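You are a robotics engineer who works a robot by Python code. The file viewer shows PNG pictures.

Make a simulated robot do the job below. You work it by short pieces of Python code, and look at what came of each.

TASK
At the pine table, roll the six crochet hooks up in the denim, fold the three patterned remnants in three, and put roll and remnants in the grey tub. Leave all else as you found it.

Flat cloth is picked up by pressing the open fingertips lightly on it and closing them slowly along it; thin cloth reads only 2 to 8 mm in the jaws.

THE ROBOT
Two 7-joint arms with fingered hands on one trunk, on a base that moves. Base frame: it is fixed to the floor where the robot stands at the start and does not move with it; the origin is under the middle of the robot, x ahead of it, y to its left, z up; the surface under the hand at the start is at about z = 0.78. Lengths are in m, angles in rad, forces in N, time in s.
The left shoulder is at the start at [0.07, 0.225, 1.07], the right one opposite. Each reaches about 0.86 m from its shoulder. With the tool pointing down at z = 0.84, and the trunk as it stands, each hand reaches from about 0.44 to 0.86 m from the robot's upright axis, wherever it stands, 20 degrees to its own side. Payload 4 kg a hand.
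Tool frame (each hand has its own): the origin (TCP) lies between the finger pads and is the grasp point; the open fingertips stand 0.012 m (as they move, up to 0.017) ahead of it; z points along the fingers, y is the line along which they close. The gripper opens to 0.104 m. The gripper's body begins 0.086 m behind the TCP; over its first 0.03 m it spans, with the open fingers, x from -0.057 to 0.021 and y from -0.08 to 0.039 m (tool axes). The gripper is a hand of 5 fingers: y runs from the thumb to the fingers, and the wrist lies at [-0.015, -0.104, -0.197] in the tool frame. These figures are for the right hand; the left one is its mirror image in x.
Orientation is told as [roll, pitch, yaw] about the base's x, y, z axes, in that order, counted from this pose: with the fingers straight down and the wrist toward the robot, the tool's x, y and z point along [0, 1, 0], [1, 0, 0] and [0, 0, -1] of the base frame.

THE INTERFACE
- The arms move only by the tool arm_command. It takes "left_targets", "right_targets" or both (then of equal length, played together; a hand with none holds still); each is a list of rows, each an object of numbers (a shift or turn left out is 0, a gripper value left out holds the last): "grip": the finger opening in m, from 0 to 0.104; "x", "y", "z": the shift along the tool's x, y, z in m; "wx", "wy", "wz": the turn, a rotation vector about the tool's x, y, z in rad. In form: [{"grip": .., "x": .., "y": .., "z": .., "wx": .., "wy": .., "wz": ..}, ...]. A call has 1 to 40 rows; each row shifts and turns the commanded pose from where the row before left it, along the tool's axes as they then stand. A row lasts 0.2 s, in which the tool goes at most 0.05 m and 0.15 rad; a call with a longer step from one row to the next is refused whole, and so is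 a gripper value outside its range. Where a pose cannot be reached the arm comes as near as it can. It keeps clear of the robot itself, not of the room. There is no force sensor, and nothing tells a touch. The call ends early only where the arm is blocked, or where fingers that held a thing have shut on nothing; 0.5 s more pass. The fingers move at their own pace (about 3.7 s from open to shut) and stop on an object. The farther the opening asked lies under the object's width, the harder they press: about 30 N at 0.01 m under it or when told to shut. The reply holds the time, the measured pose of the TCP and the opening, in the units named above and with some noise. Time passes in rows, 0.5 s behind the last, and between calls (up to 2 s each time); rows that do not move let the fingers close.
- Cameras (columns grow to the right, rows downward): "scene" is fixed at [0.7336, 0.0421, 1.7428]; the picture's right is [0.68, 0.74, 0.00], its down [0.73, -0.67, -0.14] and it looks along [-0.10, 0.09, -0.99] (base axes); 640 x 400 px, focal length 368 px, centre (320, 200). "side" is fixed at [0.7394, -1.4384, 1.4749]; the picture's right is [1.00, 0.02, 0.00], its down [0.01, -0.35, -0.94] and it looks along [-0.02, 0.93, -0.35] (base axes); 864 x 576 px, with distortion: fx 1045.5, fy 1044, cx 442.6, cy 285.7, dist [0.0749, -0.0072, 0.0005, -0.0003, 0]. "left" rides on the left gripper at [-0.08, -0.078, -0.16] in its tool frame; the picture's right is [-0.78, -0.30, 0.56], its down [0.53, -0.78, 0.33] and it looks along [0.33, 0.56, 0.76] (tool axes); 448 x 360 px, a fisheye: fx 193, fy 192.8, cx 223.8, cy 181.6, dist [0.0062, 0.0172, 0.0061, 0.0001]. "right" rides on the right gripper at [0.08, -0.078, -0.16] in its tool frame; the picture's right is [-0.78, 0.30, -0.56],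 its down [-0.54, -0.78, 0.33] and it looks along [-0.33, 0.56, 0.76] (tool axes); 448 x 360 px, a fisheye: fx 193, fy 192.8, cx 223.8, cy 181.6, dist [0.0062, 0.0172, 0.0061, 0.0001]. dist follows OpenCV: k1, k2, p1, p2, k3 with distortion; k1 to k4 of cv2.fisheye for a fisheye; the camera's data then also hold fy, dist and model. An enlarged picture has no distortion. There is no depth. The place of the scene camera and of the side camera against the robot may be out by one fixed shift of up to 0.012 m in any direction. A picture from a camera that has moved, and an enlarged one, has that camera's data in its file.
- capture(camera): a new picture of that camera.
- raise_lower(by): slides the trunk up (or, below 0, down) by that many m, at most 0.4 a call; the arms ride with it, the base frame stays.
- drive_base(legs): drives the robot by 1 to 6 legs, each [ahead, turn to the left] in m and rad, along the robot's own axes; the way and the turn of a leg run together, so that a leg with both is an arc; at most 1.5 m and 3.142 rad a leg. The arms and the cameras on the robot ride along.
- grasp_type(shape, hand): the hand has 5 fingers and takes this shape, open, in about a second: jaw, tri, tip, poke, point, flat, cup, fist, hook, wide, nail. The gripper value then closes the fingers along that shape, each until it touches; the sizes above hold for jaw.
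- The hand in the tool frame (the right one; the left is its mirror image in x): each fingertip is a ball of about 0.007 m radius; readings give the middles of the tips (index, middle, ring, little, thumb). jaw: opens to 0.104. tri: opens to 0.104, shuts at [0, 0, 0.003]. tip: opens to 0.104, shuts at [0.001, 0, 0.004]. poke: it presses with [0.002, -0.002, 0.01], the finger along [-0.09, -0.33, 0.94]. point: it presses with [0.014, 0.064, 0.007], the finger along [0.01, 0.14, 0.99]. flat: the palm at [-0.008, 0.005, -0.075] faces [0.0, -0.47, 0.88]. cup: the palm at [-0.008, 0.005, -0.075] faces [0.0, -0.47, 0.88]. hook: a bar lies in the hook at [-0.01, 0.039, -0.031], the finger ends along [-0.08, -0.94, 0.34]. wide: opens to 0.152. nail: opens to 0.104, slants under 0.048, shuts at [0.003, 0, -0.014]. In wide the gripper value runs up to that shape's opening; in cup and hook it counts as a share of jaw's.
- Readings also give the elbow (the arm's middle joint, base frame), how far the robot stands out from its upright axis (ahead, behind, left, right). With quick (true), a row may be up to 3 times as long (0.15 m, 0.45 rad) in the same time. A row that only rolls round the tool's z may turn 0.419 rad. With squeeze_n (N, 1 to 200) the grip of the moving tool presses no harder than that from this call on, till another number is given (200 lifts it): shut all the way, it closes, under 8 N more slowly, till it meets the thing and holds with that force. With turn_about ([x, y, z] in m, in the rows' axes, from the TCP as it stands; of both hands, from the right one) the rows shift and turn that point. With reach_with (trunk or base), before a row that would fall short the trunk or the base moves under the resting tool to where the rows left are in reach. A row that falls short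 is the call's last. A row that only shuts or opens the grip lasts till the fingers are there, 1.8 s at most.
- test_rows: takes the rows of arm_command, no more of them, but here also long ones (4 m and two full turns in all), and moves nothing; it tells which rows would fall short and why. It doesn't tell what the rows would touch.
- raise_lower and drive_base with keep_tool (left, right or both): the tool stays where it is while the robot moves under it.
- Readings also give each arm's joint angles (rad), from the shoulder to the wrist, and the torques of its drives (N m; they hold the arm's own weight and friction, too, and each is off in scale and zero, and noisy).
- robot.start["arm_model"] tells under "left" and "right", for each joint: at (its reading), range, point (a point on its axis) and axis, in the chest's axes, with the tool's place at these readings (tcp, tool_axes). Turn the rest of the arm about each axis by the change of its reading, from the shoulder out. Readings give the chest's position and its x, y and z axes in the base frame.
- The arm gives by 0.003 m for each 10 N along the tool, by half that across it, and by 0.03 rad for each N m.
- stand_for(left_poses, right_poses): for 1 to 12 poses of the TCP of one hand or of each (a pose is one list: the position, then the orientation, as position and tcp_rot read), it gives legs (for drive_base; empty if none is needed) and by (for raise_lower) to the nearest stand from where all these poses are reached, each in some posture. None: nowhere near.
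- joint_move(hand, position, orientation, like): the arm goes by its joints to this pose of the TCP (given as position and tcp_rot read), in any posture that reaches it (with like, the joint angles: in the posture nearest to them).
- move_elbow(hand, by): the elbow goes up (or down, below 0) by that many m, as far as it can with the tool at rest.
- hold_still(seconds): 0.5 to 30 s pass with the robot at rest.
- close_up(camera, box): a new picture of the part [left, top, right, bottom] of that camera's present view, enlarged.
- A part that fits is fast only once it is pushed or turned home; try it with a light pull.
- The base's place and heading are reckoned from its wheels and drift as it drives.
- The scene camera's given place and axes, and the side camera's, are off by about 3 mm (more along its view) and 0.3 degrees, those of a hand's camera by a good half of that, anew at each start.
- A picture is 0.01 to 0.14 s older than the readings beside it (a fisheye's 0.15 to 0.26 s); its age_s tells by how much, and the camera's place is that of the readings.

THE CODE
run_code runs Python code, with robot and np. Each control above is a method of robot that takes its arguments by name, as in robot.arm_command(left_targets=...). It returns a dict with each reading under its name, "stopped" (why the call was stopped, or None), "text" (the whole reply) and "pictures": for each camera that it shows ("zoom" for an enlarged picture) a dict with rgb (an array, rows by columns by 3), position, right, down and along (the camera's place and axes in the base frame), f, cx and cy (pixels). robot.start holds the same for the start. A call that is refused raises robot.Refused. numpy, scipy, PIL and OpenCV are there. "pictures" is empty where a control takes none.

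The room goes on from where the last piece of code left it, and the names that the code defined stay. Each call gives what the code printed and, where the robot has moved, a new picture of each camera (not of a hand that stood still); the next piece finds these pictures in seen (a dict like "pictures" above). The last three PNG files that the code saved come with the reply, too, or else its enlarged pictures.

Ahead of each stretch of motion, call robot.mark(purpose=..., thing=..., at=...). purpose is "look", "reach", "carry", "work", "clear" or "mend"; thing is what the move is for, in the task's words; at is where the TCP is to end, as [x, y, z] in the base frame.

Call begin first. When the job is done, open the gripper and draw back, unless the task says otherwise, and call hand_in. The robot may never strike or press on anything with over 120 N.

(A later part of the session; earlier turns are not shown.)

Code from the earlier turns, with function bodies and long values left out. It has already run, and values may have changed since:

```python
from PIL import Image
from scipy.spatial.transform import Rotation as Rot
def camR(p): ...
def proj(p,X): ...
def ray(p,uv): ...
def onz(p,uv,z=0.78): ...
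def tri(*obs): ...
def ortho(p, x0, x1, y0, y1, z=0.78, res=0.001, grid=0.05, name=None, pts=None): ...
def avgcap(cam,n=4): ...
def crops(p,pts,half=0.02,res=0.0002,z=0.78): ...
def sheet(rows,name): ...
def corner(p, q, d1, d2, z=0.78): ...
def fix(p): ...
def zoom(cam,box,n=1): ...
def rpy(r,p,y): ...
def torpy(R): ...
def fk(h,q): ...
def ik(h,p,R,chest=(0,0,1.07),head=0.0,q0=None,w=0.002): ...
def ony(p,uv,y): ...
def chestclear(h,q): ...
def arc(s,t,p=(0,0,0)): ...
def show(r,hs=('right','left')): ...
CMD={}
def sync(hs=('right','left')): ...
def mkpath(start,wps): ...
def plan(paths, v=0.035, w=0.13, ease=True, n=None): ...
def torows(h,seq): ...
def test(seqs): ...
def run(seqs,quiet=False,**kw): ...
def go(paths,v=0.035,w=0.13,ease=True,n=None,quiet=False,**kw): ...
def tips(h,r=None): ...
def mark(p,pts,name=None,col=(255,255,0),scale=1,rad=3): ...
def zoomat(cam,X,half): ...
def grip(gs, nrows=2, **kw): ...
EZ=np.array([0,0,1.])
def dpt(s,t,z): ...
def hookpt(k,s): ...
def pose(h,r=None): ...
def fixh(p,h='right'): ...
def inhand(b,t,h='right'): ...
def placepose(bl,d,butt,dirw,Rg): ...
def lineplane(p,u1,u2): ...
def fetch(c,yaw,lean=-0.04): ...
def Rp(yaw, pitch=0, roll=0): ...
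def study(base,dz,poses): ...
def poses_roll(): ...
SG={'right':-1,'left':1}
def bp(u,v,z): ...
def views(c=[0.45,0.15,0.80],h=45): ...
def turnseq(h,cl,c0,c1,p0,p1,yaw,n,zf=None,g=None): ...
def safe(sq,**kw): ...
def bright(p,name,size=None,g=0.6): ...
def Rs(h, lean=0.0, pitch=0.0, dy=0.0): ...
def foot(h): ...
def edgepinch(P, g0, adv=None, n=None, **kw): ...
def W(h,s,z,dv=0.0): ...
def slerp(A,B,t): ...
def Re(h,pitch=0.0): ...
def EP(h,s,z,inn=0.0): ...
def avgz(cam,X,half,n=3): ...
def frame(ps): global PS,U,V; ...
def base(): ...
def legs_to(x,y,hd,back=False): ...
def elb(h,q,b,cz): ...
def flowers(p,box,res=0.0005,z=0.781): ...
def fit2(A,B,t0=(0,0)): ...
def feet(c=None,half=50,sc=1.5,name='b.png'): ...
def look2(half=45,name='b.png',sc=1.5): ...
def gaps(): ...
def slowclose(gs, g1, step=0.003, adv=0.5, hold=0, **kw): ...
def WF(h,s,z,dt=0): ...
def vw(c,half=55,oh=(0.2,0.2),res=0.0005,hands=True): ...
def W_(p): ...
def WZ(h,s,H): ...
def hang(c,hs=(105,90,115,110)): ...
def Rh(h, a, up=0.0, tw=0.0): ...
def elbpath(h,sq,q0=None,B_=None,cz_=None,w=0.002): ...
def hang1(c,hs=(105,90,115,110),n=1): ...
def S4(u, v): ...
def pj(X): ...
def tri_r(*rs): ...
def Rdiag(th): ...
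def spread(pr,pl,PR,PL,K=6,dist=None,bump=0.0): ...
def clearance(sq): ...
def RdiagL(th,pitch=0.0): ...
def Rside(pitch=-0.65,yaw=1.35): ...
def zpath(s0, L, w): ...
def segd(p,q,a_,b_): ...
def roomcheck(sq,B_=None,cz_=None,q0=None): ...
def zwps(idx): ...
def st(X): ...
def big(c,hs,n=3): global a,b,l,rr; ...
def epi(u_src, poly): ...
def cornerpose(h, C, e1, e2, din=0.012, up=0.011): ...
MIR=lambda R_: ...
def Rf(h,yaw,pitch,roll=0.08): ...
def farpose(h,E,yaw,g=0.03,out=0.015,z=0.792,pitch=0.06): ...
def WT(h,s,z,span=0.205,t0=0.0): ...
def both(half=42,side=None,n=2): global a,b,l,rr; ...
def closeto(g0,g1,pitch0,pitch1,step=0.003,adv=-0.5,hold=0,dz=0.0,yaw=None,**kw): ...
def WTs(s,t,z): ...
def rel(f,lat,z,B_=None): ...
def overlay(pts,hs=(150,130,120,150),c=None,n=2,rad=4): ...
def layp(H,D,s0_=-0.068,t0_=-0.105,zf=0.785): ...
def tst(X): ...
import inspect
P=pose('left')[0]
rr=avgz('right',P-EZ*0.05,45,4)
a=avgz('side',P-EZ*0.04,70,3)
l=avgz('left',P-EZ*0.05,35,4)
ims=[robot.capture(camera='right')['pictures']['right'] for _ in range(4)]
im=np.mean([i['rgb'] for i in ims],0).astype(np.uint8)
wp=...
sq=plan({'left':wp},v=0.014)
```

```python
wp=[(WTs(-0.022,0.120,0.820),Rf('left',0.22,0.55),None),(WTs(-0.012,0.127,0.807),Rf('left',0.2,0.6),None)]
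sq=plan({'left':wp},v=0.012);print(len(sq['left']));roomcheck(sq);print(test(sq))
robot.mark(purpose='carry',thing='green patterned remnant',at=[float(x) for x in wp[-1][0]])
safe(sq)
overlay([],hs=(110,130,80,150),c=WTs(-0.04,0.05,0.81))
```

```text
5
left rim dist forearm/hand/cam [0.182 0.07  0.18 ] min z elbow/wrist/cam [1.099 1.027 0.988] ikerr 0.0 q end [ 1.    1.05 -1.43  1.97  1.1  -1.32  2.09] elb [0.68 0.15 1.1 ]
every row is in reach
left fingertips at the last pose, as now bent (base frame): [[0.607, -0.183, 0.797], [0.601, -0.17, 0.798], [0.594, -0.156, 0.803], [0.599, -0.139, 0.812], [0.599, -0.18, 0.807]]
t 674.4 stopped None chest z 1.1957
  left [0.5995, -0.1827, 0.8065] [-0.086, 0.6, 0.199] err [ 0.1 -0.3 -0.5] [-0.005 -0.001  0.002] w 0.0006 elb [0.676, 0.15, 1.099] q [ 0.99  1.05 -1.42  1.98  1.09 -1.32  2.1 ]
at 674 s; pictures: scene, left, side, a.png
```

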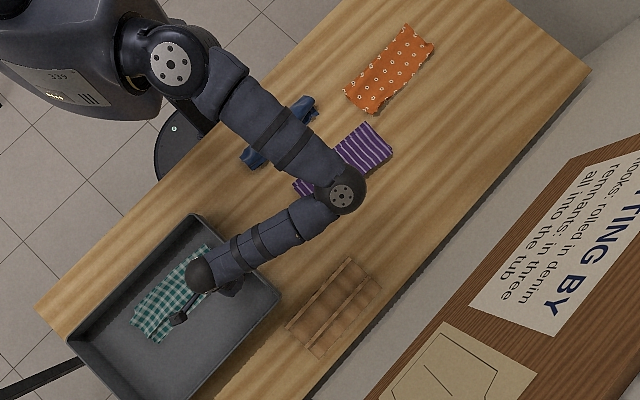

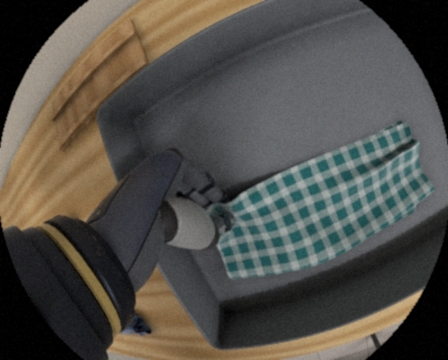

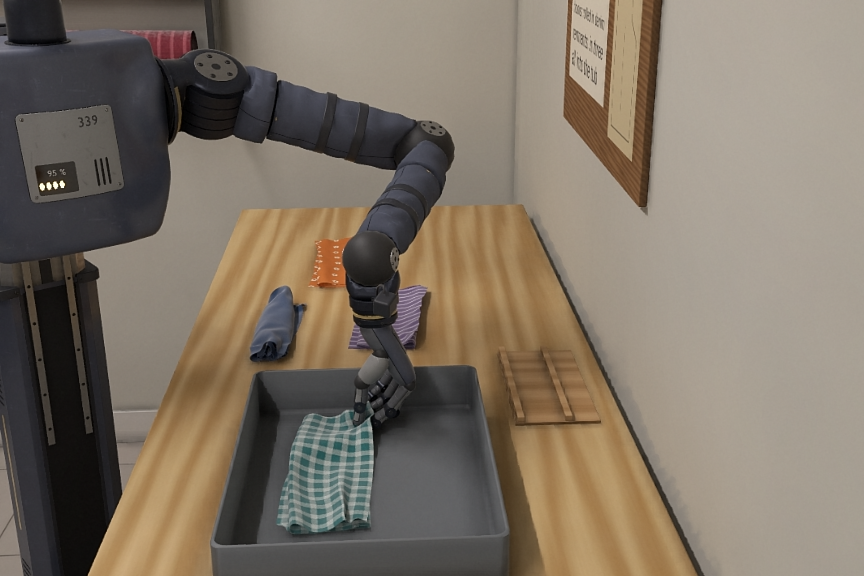

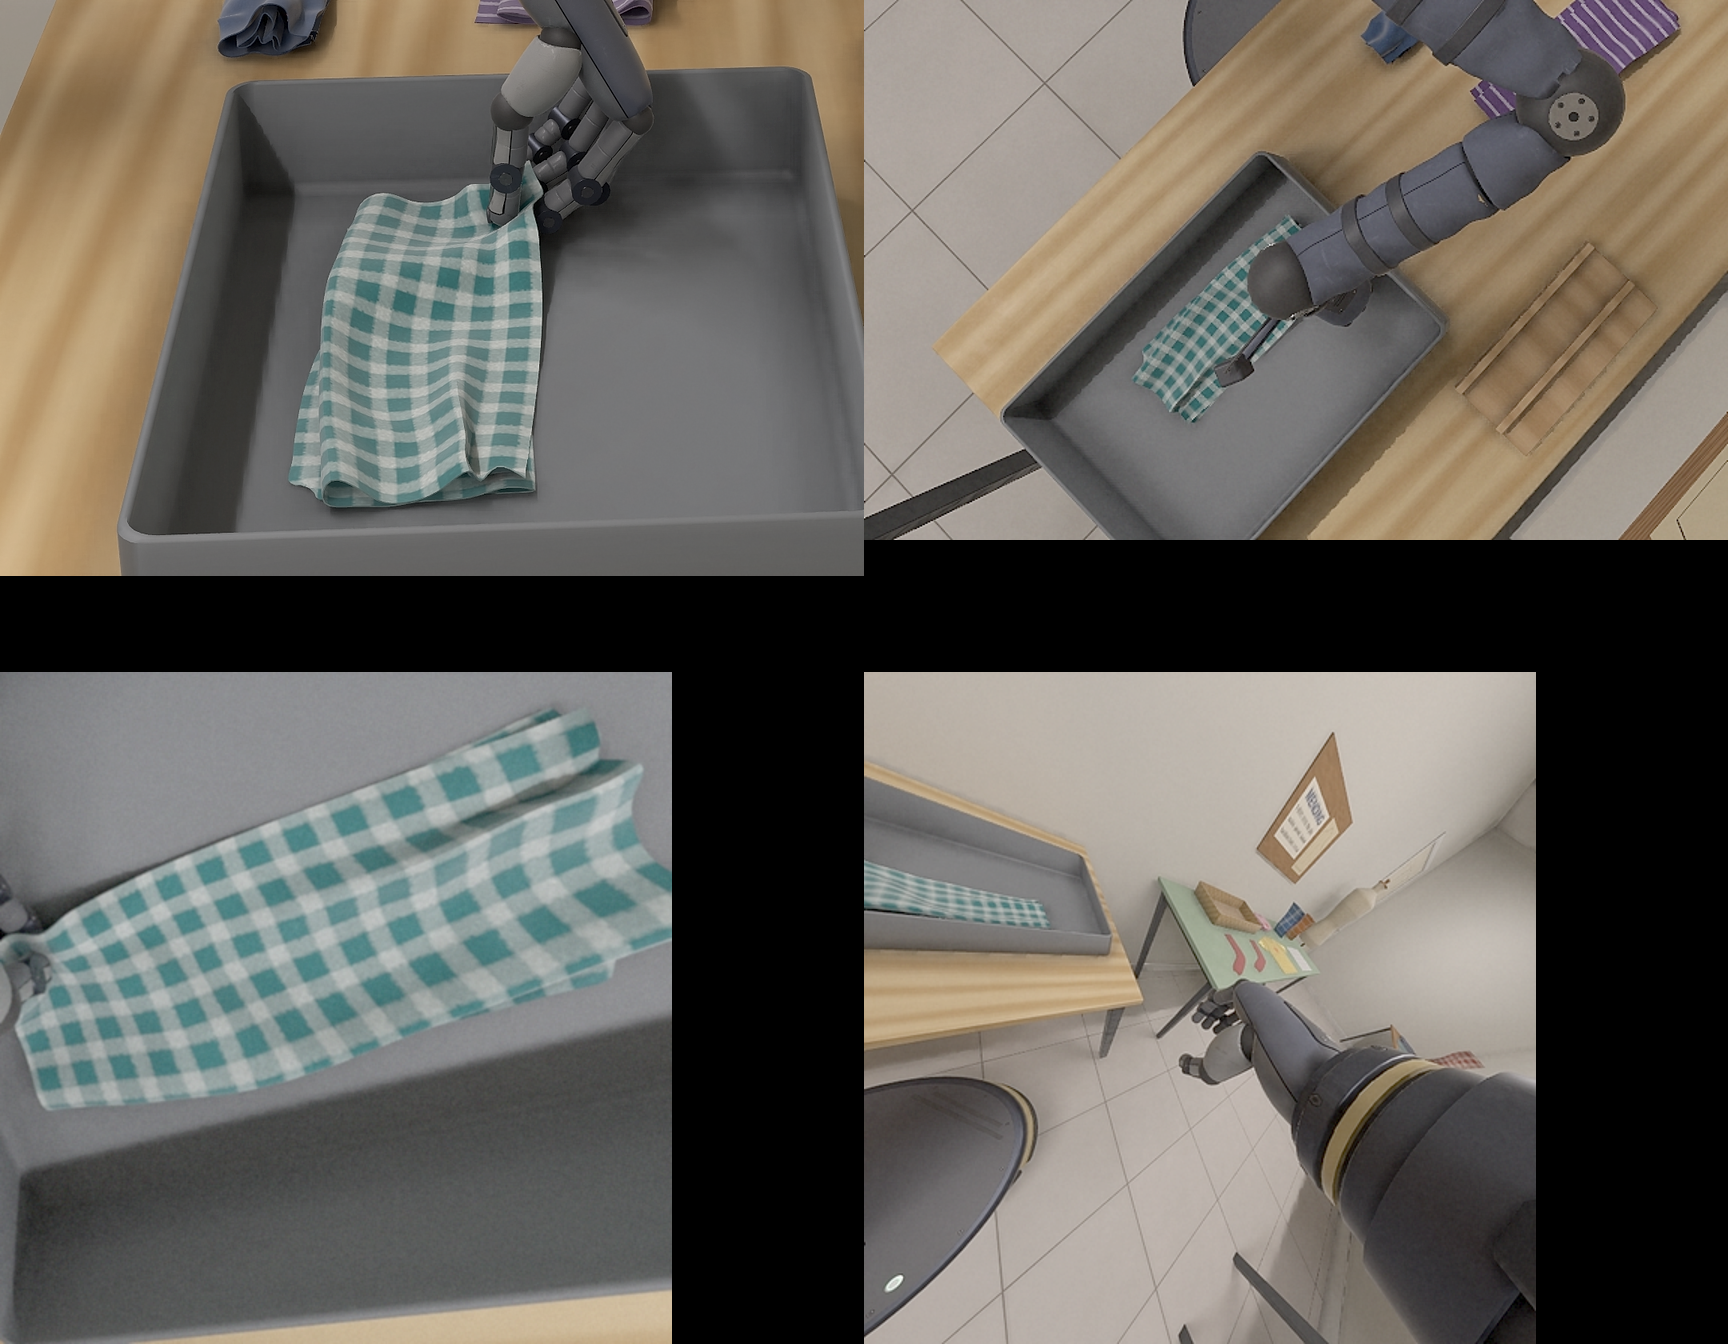

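```python
p0,R0=CMD['left'];d=np.array([np.cos(0.2),np.sin(0.2),0])
seq=[(p0+d*0.002+EZ*0.001,R0,0.014),(p0+d*0.006+EZ*0.003,R0,0.03),(p0+d*0.010+EZ*0.005,R0,0.03),(p0+d*0.014+EZ*0.006,R0,0.03),(p0+d*0.018+EZ*0.008,R0,0.03),(p0+d*0.024+EZ*0.011,R0,0.03),(p0+d*0.032+EZ*0.018,R0,0.03),(p0+d*0.038+EZ*0.033,R0,0.03),(p0+d*0.04+EZ*0.055,R0,0.03),(p0+d*0.04+EZ*0.075,R0,0.03)]
robot.mark(purpose='clear',thing='green patterned remnant',at=[float(x) for x in seq[-1][0]])
safe({'left':seq})
overlay([],hs=(110,130,100,150),c=WTs(-0.04,0.05,0.81))
```

```text
t 676.9 stopped None chest z 1.1957
  left [0.6394, -0.1746, 0.8816] [-0.085, 0.599, 0.201] err [ 0.8 -0.2 -0.4] [-0.004 -0.002  0.004] w 0.0313 elb [0.68, 0.17, 1.131] q [ 1.1   1.14 -1.31  1.99  1.26 -1.44  1.97]
at 677 s; pictures: scene, left, side, a.png
```

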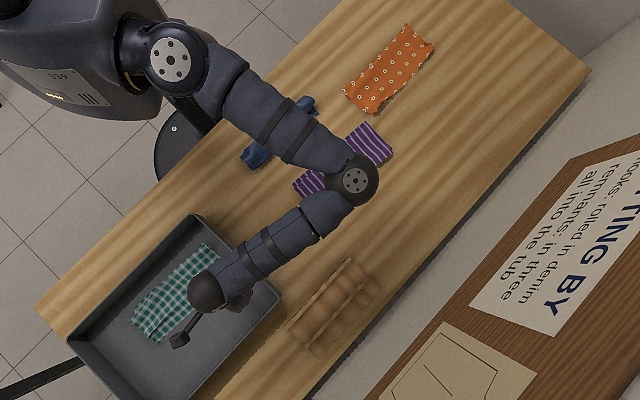

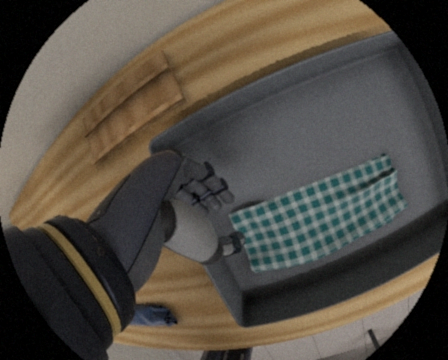

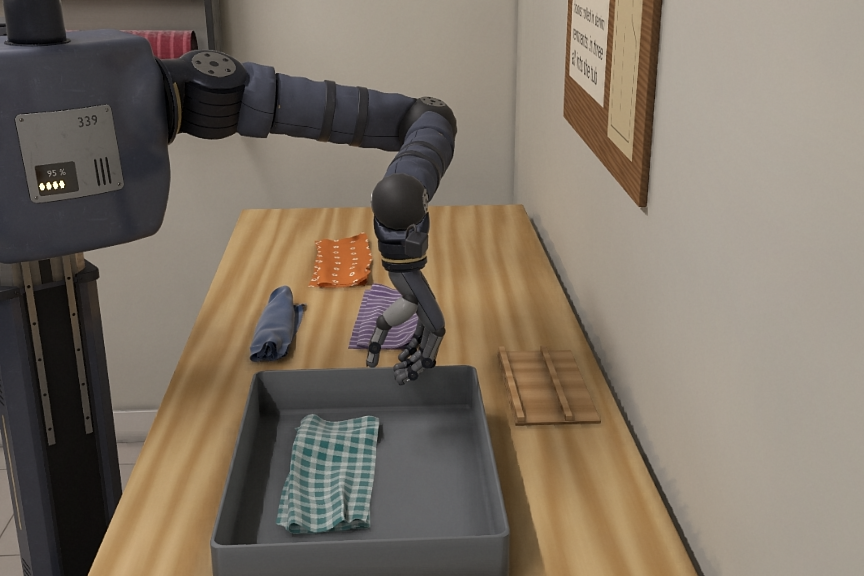

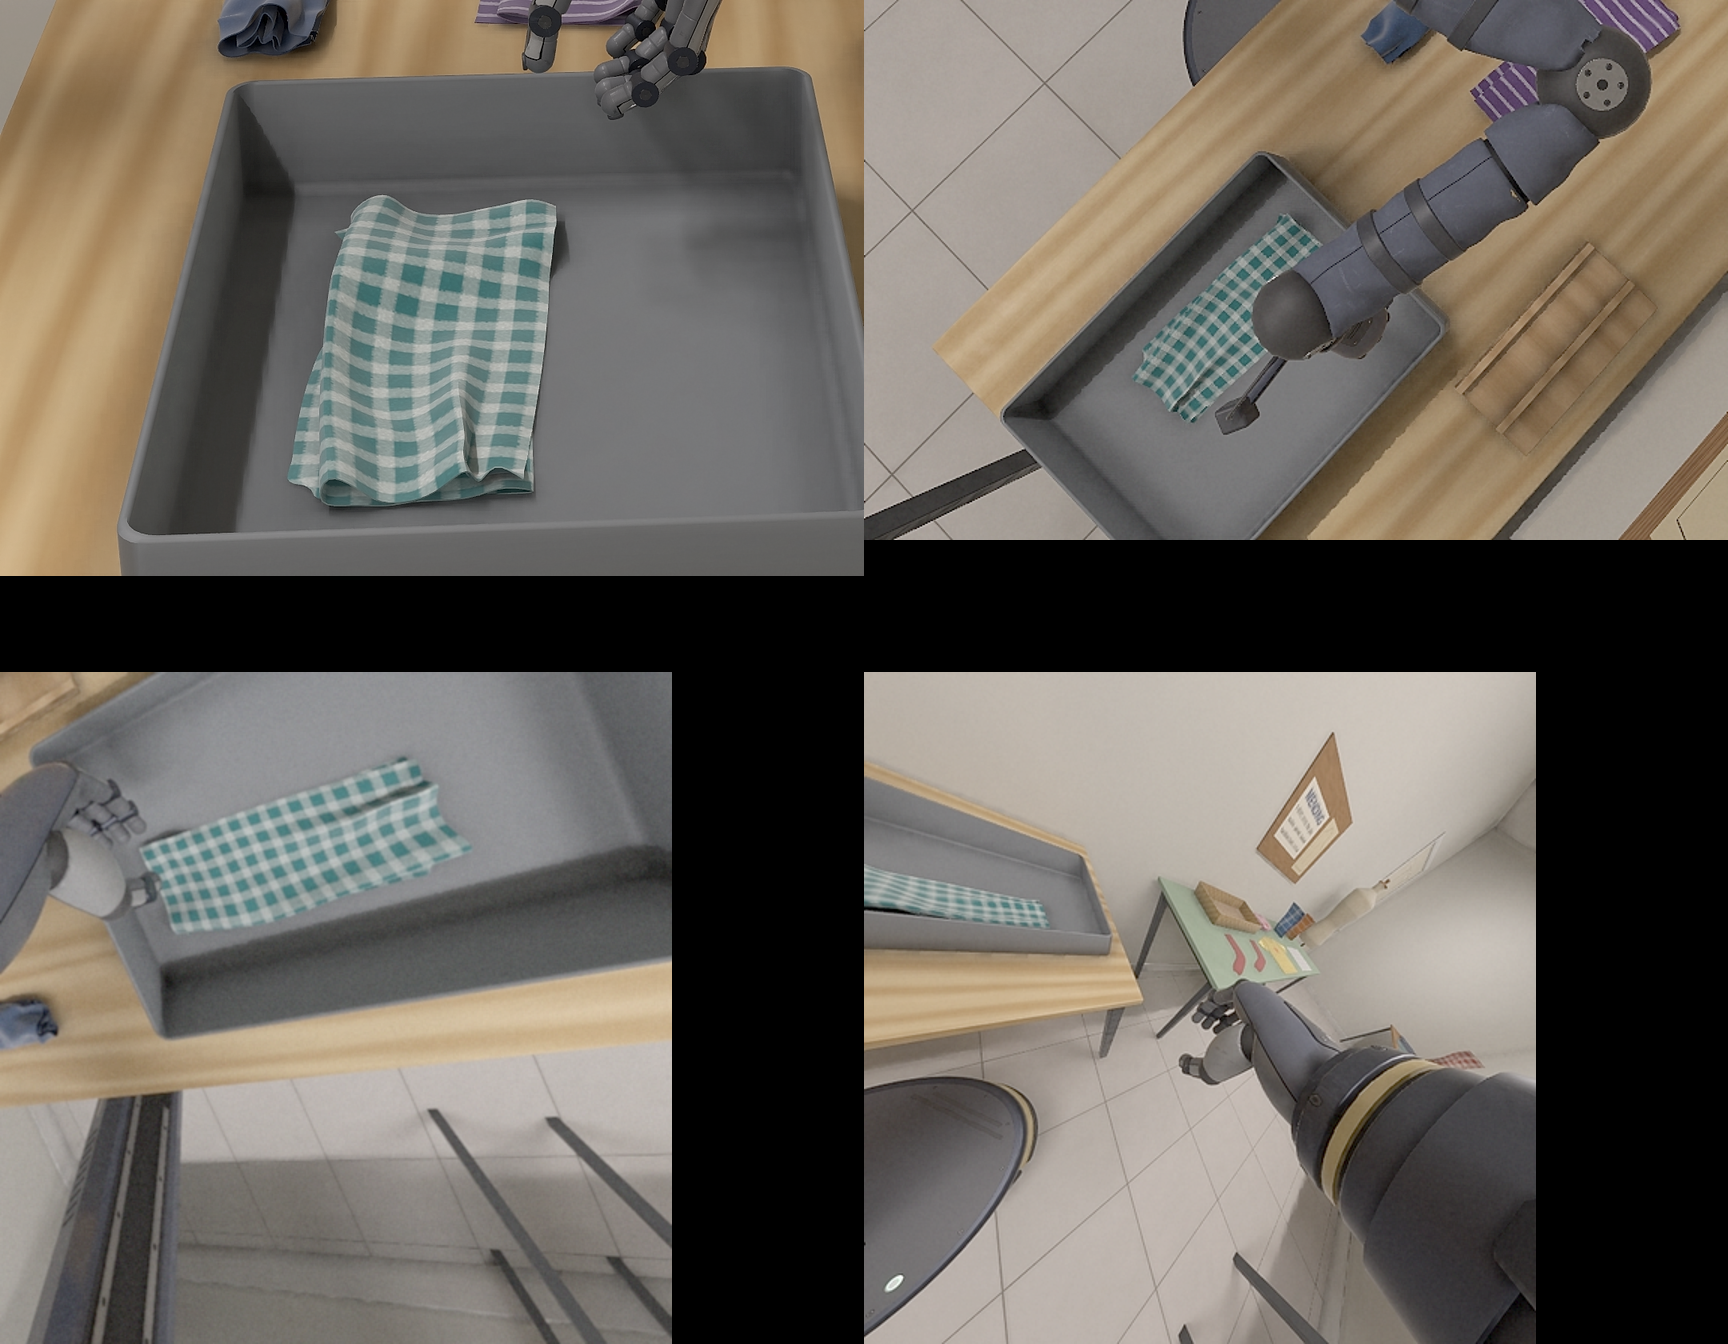

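```python
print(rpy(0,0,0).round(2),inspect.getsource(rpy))
B=base()
def poses_for(E,yaw,pitch=0.06,z=0.792):
    return {h:[('x',np.array([E[h][0],E[h][1],z]),Rf(h,yaw,pitch))] for h in SG}
print(SG)
Ep={'right':(0.66,0.135),'left':(0.655,0.34)}
Eo={'right':(0.555,0.418),'left':(0.54,0.622)}
Et={'right':WTs(-0.01,-0.09,0)[:2],'left':WTs(-0.01,0.115,0)[:2]}
for hd in(-0.4,-0.2,0.0,0.2,0.4):
    print('hd',hd)
    for nm,E,yw,pt,z in(('purple',Ep,0.05,0.06,0.792),('tub',Et,0.08,0.55,0.82),('orange',Eo,0.12,0.06,0.792)):
        print(' ',nm);study((B[0],B[1],hd),0.125,poses_for(E,yw,pt,z))
```

```text
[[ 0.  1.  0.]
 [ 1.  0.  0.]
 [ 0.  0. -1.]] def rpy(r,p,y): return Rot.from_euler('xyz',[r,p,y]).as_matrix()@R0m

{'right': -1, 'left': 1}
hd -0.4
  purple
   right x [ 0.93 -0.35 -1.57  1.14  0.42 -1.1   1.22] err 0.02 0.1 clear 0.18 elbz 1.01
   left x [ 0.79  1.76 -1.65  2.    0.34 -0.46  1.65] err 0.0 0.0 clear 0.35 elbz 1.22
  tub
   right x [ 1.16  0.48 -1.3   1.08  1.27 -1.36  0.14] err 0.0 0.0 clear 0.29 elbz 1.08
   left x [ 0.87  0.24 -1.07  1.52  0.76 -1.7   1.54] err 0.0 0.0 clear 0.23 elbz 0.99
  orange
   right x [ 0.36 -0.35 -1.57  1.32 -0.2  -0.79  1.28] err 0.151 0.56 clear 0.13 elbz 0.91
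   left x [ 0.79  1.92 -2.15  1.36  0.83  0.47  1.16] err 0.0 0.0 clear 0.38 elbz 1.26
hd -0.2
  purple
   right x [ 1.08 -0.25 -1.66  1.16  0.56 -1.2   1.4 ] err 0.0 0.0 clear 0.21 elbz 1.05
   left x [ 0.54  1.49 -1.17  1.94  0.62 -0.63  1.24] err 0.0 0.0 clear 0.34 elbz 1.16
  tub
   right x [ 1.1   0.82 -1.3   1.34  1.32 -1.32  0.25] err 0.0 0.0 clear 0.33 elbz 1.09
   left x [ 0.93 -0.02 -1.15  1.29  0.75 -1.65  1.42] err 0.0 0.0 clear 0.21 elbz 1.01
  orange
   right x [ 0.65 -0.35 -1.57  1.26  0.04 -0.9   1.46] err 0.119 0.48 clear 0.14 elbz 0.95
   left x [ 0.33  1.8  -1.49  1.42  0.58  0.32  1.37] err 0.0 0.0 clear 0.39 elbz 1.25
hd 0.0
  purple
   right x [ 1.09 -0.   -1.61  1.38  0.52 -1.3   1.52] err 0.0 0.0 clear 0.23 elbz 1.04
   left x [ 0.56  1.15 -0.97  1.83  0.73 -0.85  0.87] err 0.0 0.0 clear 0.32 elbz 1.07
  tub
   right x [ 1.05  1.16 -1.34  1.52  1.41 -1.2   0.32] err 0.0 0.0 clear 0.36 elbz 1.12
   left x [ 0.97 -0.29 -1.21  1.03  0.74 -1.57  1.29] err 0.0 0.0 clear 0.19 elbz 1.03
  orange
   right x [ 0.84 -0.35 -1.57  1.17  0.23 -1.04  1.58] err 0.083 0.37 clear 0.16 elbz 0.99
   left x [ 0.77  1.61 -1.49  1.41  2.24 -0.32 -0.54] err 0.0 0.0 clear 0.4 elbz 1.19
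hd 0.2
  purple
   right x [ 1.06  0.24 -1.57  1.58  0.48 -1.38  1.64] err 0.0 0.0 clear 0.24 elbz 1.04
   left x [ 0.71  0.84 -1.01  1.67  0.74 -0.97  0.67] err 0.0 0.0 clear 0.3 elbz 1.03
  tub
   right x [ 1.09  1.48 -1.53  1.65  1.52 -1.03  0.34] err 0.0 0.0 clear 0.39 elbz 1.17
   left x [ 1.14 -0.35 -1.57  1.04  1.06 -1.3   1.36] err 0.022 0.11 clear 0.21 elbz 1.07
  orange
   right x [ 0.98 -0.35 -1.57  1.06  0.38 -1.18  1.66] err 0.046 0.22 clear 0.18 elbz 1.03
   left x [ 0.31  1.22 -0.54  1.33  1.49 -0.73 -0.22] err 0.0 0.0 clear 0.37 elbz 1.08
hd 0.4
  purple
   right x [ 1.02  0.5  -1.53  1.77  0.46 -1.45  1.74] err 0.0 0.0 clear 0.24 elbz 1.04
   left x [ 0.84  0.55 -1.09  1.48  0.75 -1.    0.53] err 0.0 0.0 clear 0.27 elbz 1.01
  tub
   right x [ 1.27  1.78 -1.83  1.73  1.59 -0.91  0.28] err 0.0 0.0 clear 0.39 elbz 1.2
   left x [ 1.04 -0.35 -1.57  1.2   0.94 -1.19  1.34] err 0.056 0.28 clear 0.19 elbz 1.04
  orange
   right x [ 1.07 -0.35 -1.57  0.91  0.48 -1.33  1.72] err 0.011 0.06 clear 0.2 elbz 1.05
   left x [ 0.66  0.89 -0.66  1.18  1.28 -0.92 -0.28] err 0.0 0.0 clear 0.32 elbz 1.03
at 677 s; pictures: none, as the robot has not moved
```

```python
B=base();HD=-0.08;dh=HD-B[2]
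Rz=lambda a_:Rot.from_euler('z',a_).as_matrix()
def unturn(p,R_,dh=dh,B=B):
    c=np.array([B[0],B[1],0]);return c+Rz(-dh)@(np.array(p)-c),Rz(-dh)@R_
tg={'right':(np.array([0.655,0.128,0.93]),Rf('right',0.05,0.06)),'left':(np.array([0.65,0.345,0.93]),Rf('left',0.05,0.06))}
P0={h:unturn(*tg[h]) for h in tg};print({h:P0[h][0] for h in P0})
pl,Rl=CMD['left'];pr,Rr=CMD['right']
paths={'left':[(pl+[0.03,0.02,0.04],slerp(Rl,P0['left'][1],0.35),0.03),(P0['left'][0],P0['left'][1],0.03)],
       'right':[(pr*0.65+P0['right'][0]*0.35+[0,-0.03,0.0],slerp(Rr,P0['right'][1],0.35),0.03),(P0['right'][0],P0['right'][1],0.03)]}
sq=plan(paths,v=0.045);print(len(sq['left']));roomcheck(sq);print(clearance(sq));print(test(sq))
```

```text
{'right': array([ 0.5913, -0.2743,  0.93  ]), 'left': array([ 0.7432, -0.1193,  0.93  ])}
13
left rim dist forearm/hand/cam [0.261 0.139 0.237] min z elbow/wrist/cam [1.134 1.109 1.071] ikerr 0.0 q end [ 1.13  1.49 -1.32  2.07  1.05 -0.95  0.9 ] elb [0.64 0.27 1.18]
right rim dist forearm/hand/cam [0.247 0.192 0.261] min z elbow/wrist/cam [1.006 1.131 1.1  ] ikerr 0.0 q end [ 0.98 -0.14 -1.14  1.52  0.36 -1.69  1.15] elb [ 0.24 -0.36  1.02]
[0.557 0.507 0.458 0.412 0.369 0.327 0.286 0.247 0.208 0.171 0.135 0.1   0.083]
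every row is in reach
left fingertips at the last pose, as now bent (base frame): [[0.755, -0.138, 0.925], [0.767, -0.126, 0.924], [0.778, -0.114, 0.926], [0.791, -0.104, 0.937], [0.726, -0.103, 0.928]]
right fingertips at the last pose, as now bent (base frame): [[0.615, -0.288, 0.924], [0.604, -0.3, 0.923], [0.593, -0.313, 0.924], [0.584, -0.325, 0.936], [0.571, -0.255, 0.928]]
at 677 s; pictures: scene, side
```

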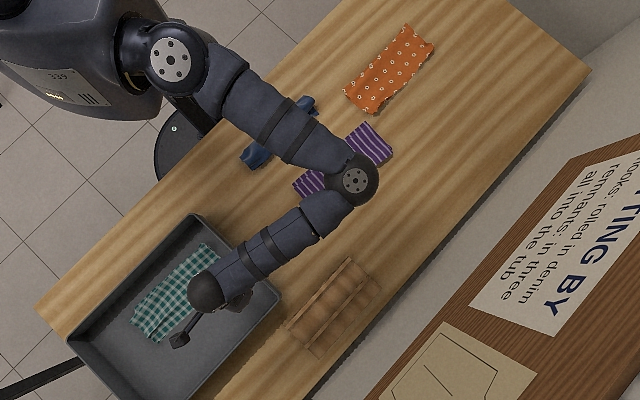

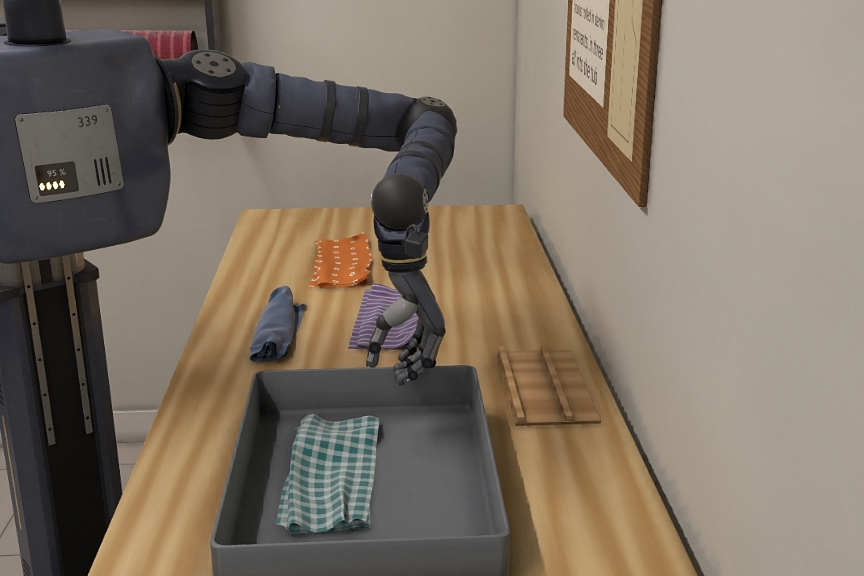

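```python
robot.mark(purpose='reach',thing='purple patterned remnant',at=[0.655,0.128,0.93])
safe(sq)
r=robot.drive_base(legs=[[0.0,float(dh)]]);show(r);sync()
overlay([],hs=(80,70,120,120),c=np.array([0.61,0.237,0.79]))
```

```text
t 680.2 stopped None chest z 1.1952
  left [0.7429, -0.1192, 0.9298] [-0.084, 0.061, -0.752] err [-0.3  0.1 -0.2] [-0.002  0.003 -0.004] w 0.0313 elb [0.644, 0.269, 1.182] q [ 1.14  1.5  -1.33  2.08  1.06 -0.94  0.9 ]
  right [0.5913, -0.2741, 0.9293] [0.079, 0.058, -0.747] err [ 0.   0.2 -0.7] [-0.002 -0.001  0.001] w 0.0313 elb [0.245, -0.391, 1.056] q [ 1.11 -0.09 -1.29  1.53  0.52 -1.62  1.29]
t 682.8 stopped None base [0.1462, 0.0039, -0.088] chest [0.148, 0.0019, 1.1952]
  right [0.6559, 0.1256, 0.9289] [0.079, 0.058, 0.049] w 0.0313 q [1.112, -0.096, -1.288, 1.529, 0.522, -1.621, 1.29] elb [0.496, -0.203, 1.055]
  left [0.6519, 0.3422, 0.9294] [-0.082, 0.063, 0.051] w 0.0313 q [1.136, 1.497, -1.332, 2.077, 1.052, -0.951, 0.906] elb [0.306, 0.543, 1.181]
at 683 s; pictures: scene, right, left, side, a.png
```

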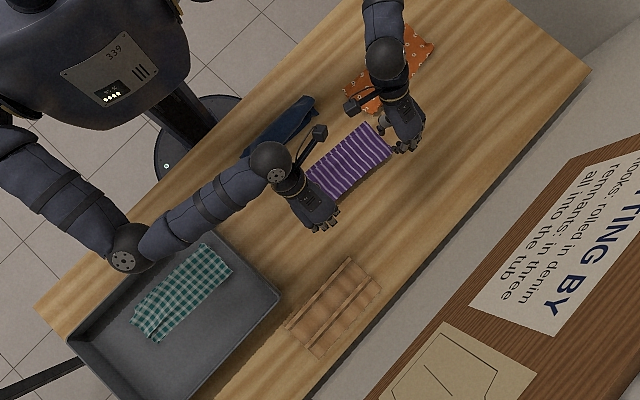

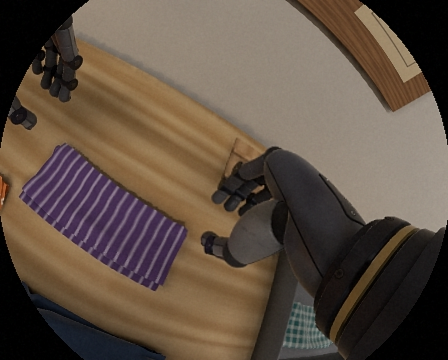

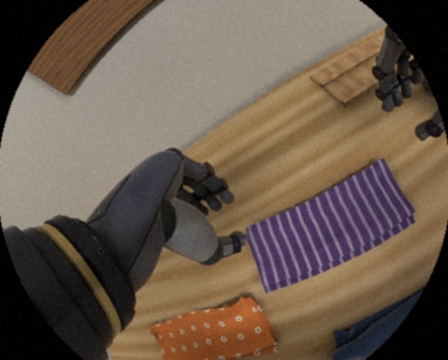

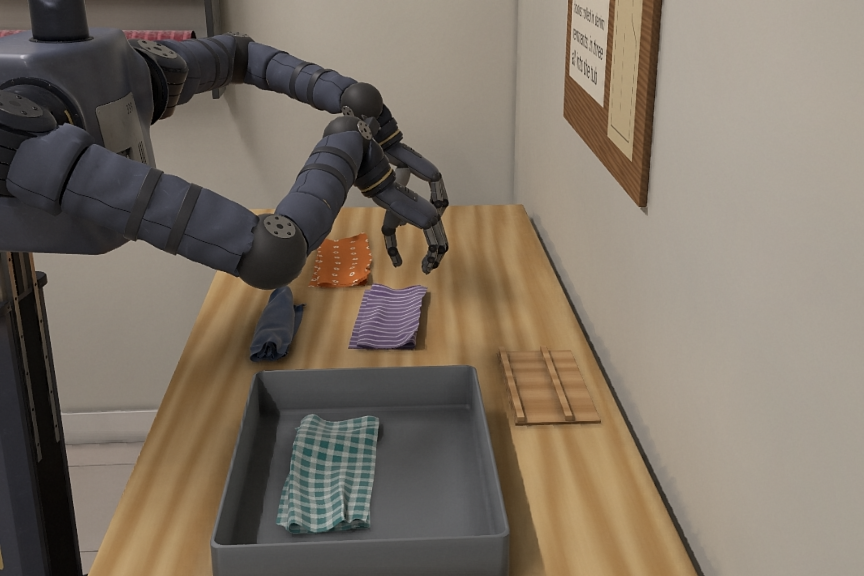

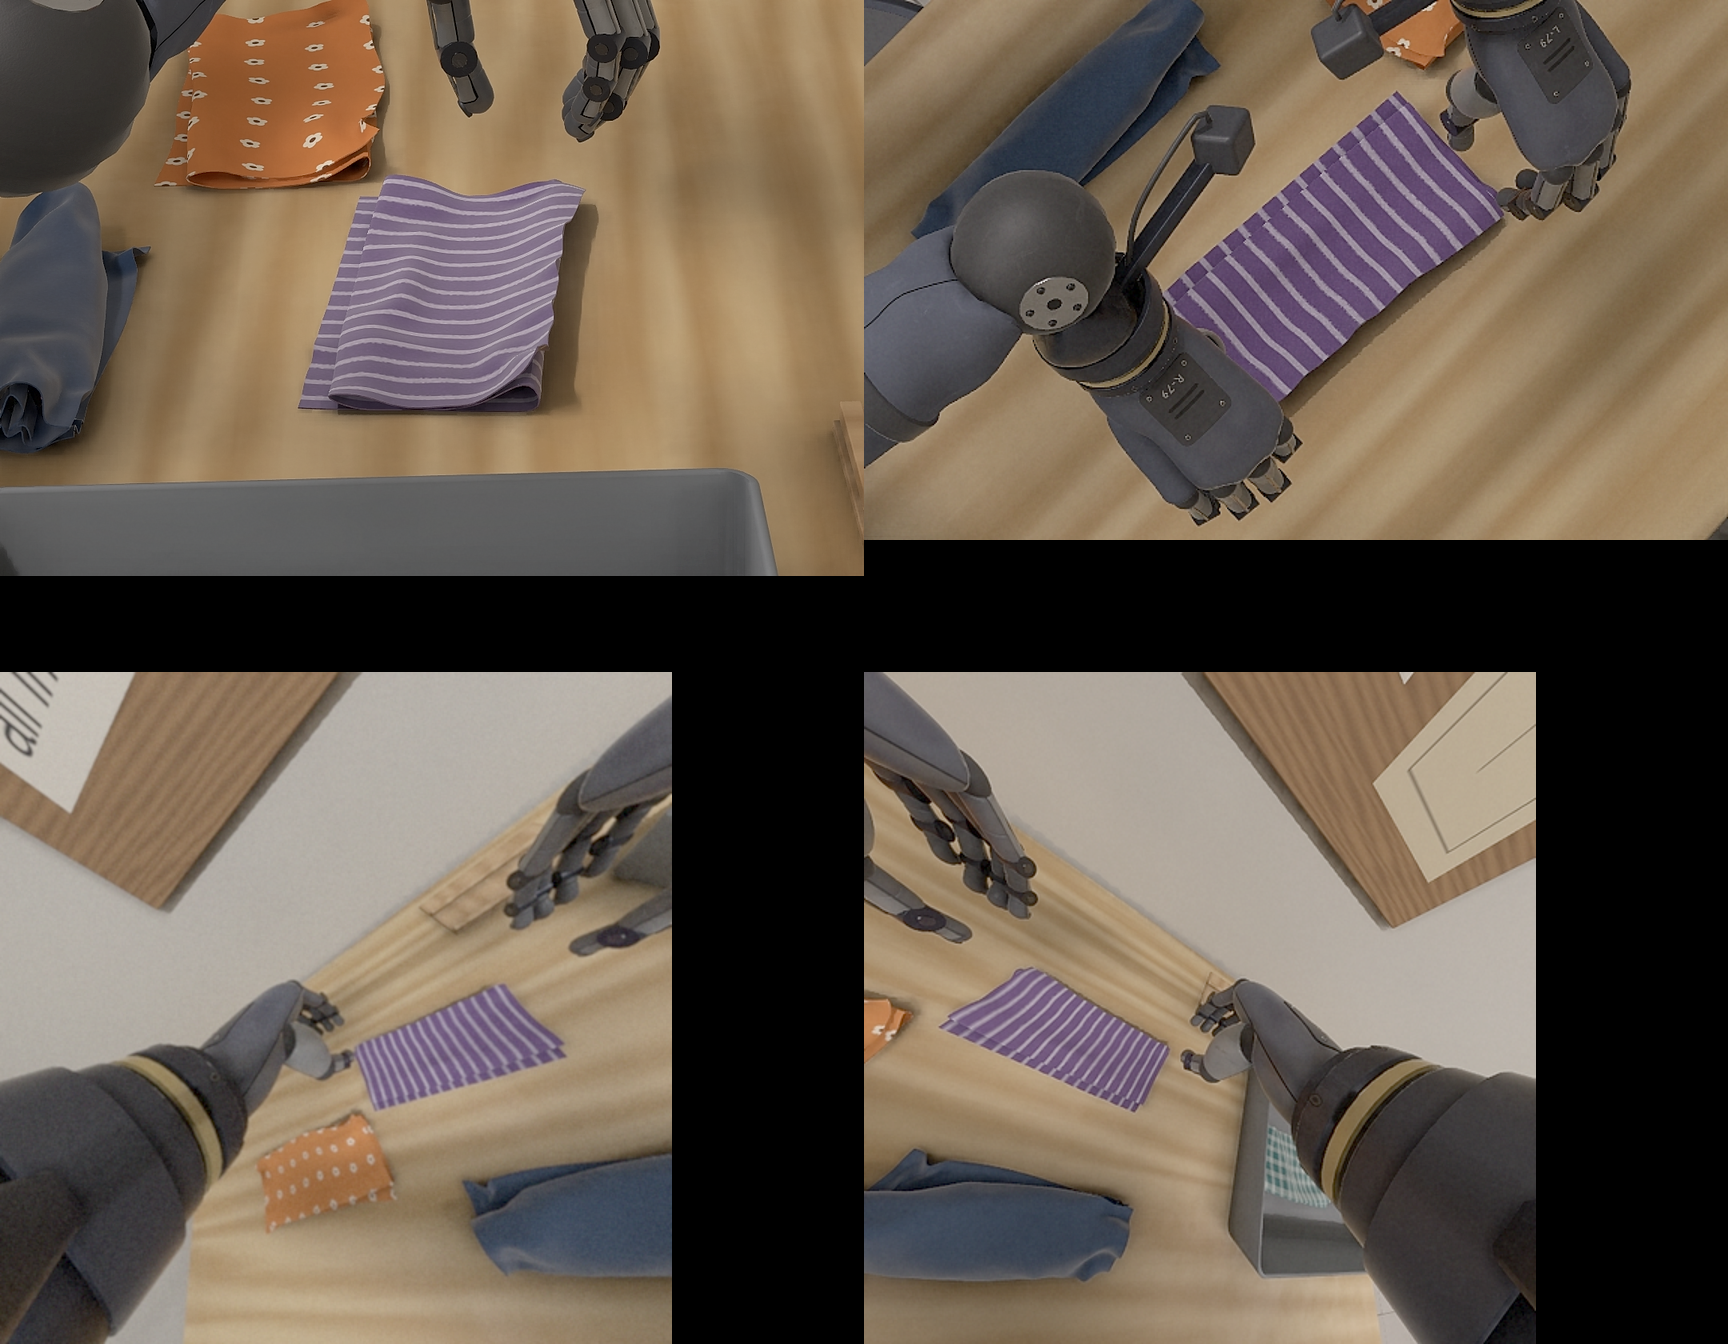

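```python
c=np.array([0.62,0.237,0.79])
a=W_(avgz('side',np.array([0.63,0.2,0.79]),42,4));b=W_(avgz('scene',c,55,4));l=avgz('left',c,42,4);rr=fixh(avgz('right',c,42,4))
sheet([[bright(a,None,(864,576),0.8),bright(b,None,(864,540),0.7)],[bright(l,None,(672,672),0.6),bright(rr,None,(672,672),0.6)]],'a.png')
```

```text
at 683 s; pictures: a.png
```

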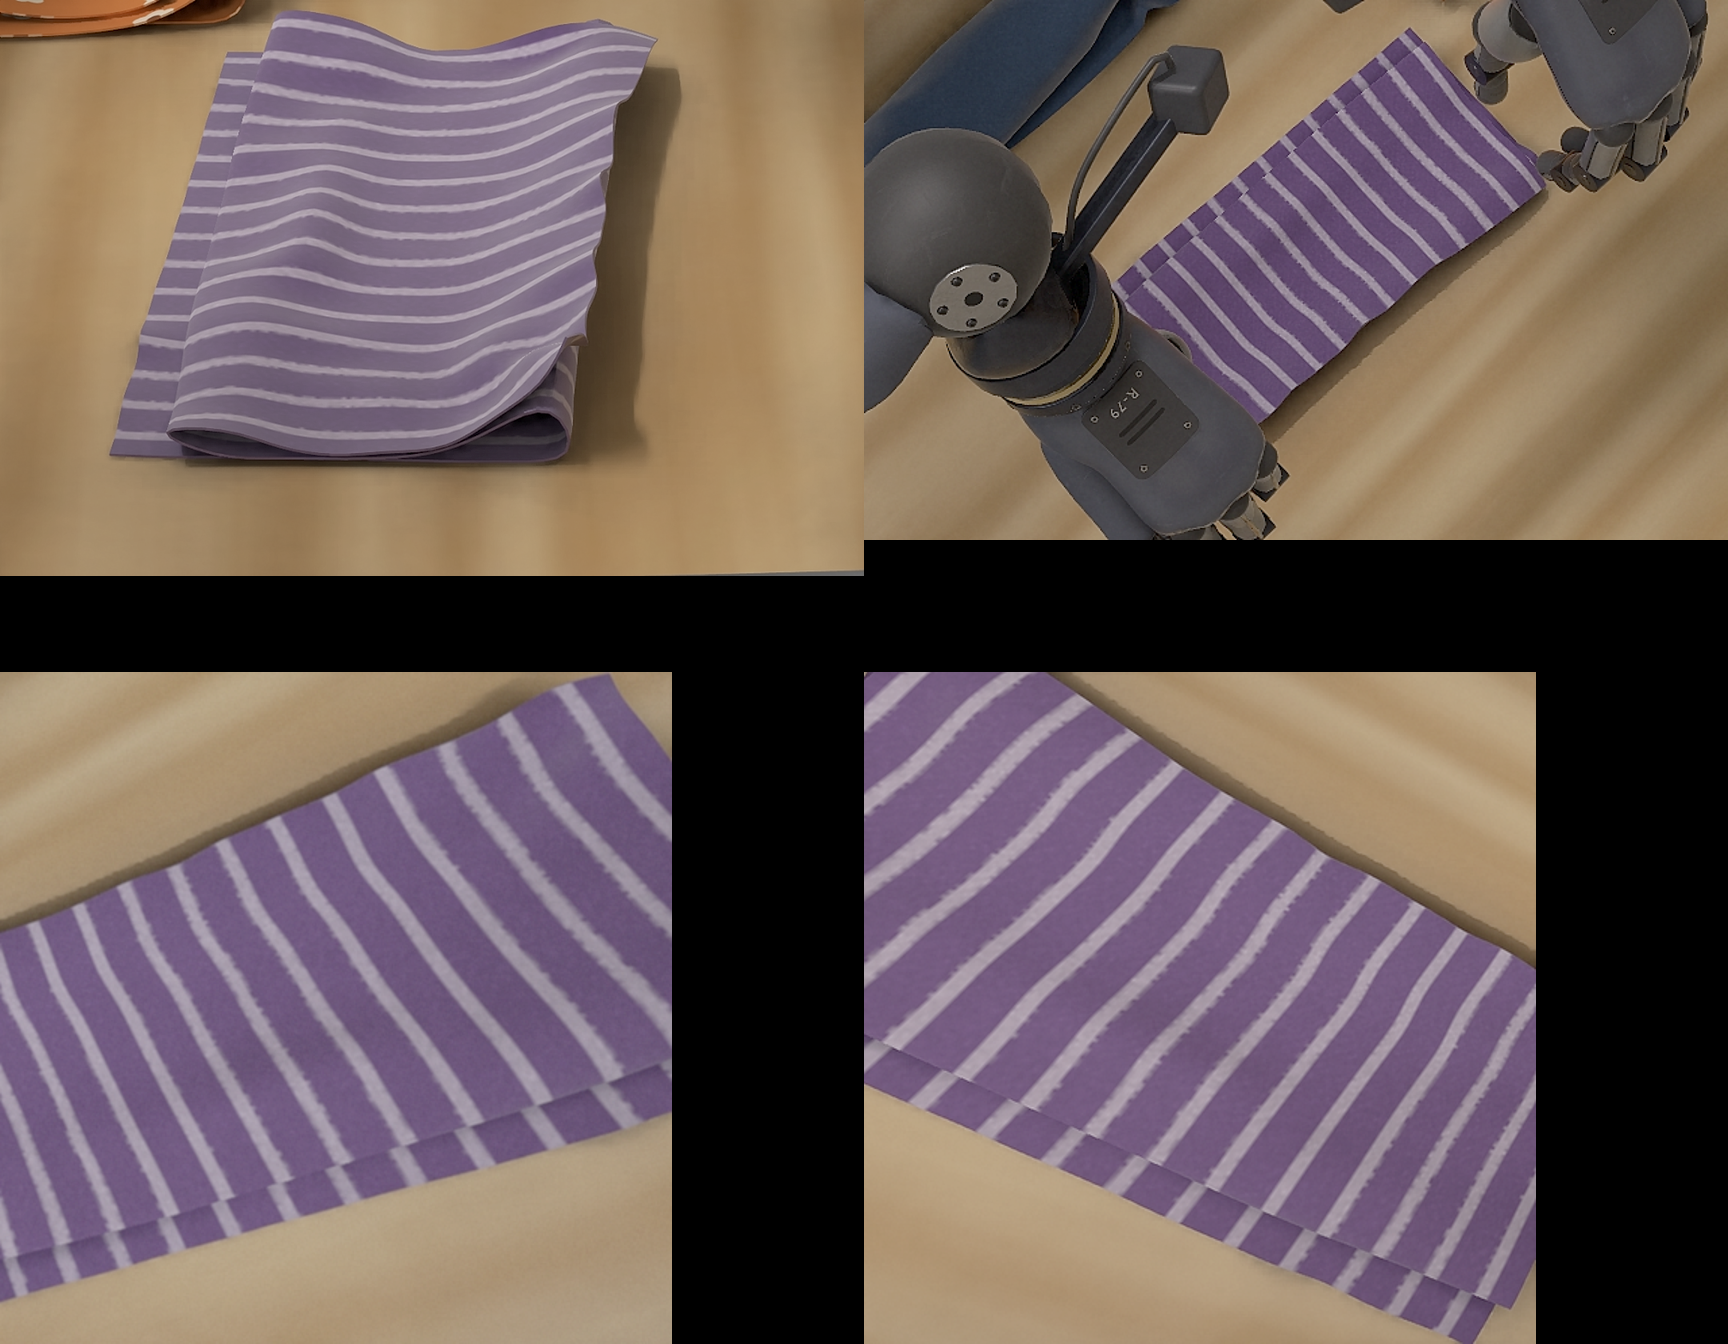

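```python
cr=np.array([0.655,0.135,0.795]);cl=np.array([0.655,0.34,0.795])
Z={('l','r'):avgz('left',cr,30,4),('r','r'):fixh(avgz('right',cr,30,4)),('l','l'):avgz('left',cl,30,4),('r','l'):fixh(avgz('right',cl,30,4))}
sheet([[bright(Z['l','r'],None,(672,672),0.6),bright(Z['r','r'],None,(672,672),0.6)],[bright(Z['l','l'],None,(672,672),0.6),bright(Z['r','l'],None,(672,672),0.6)]],'a.png')
```

```text
at 683 s; pictures: a.png
```

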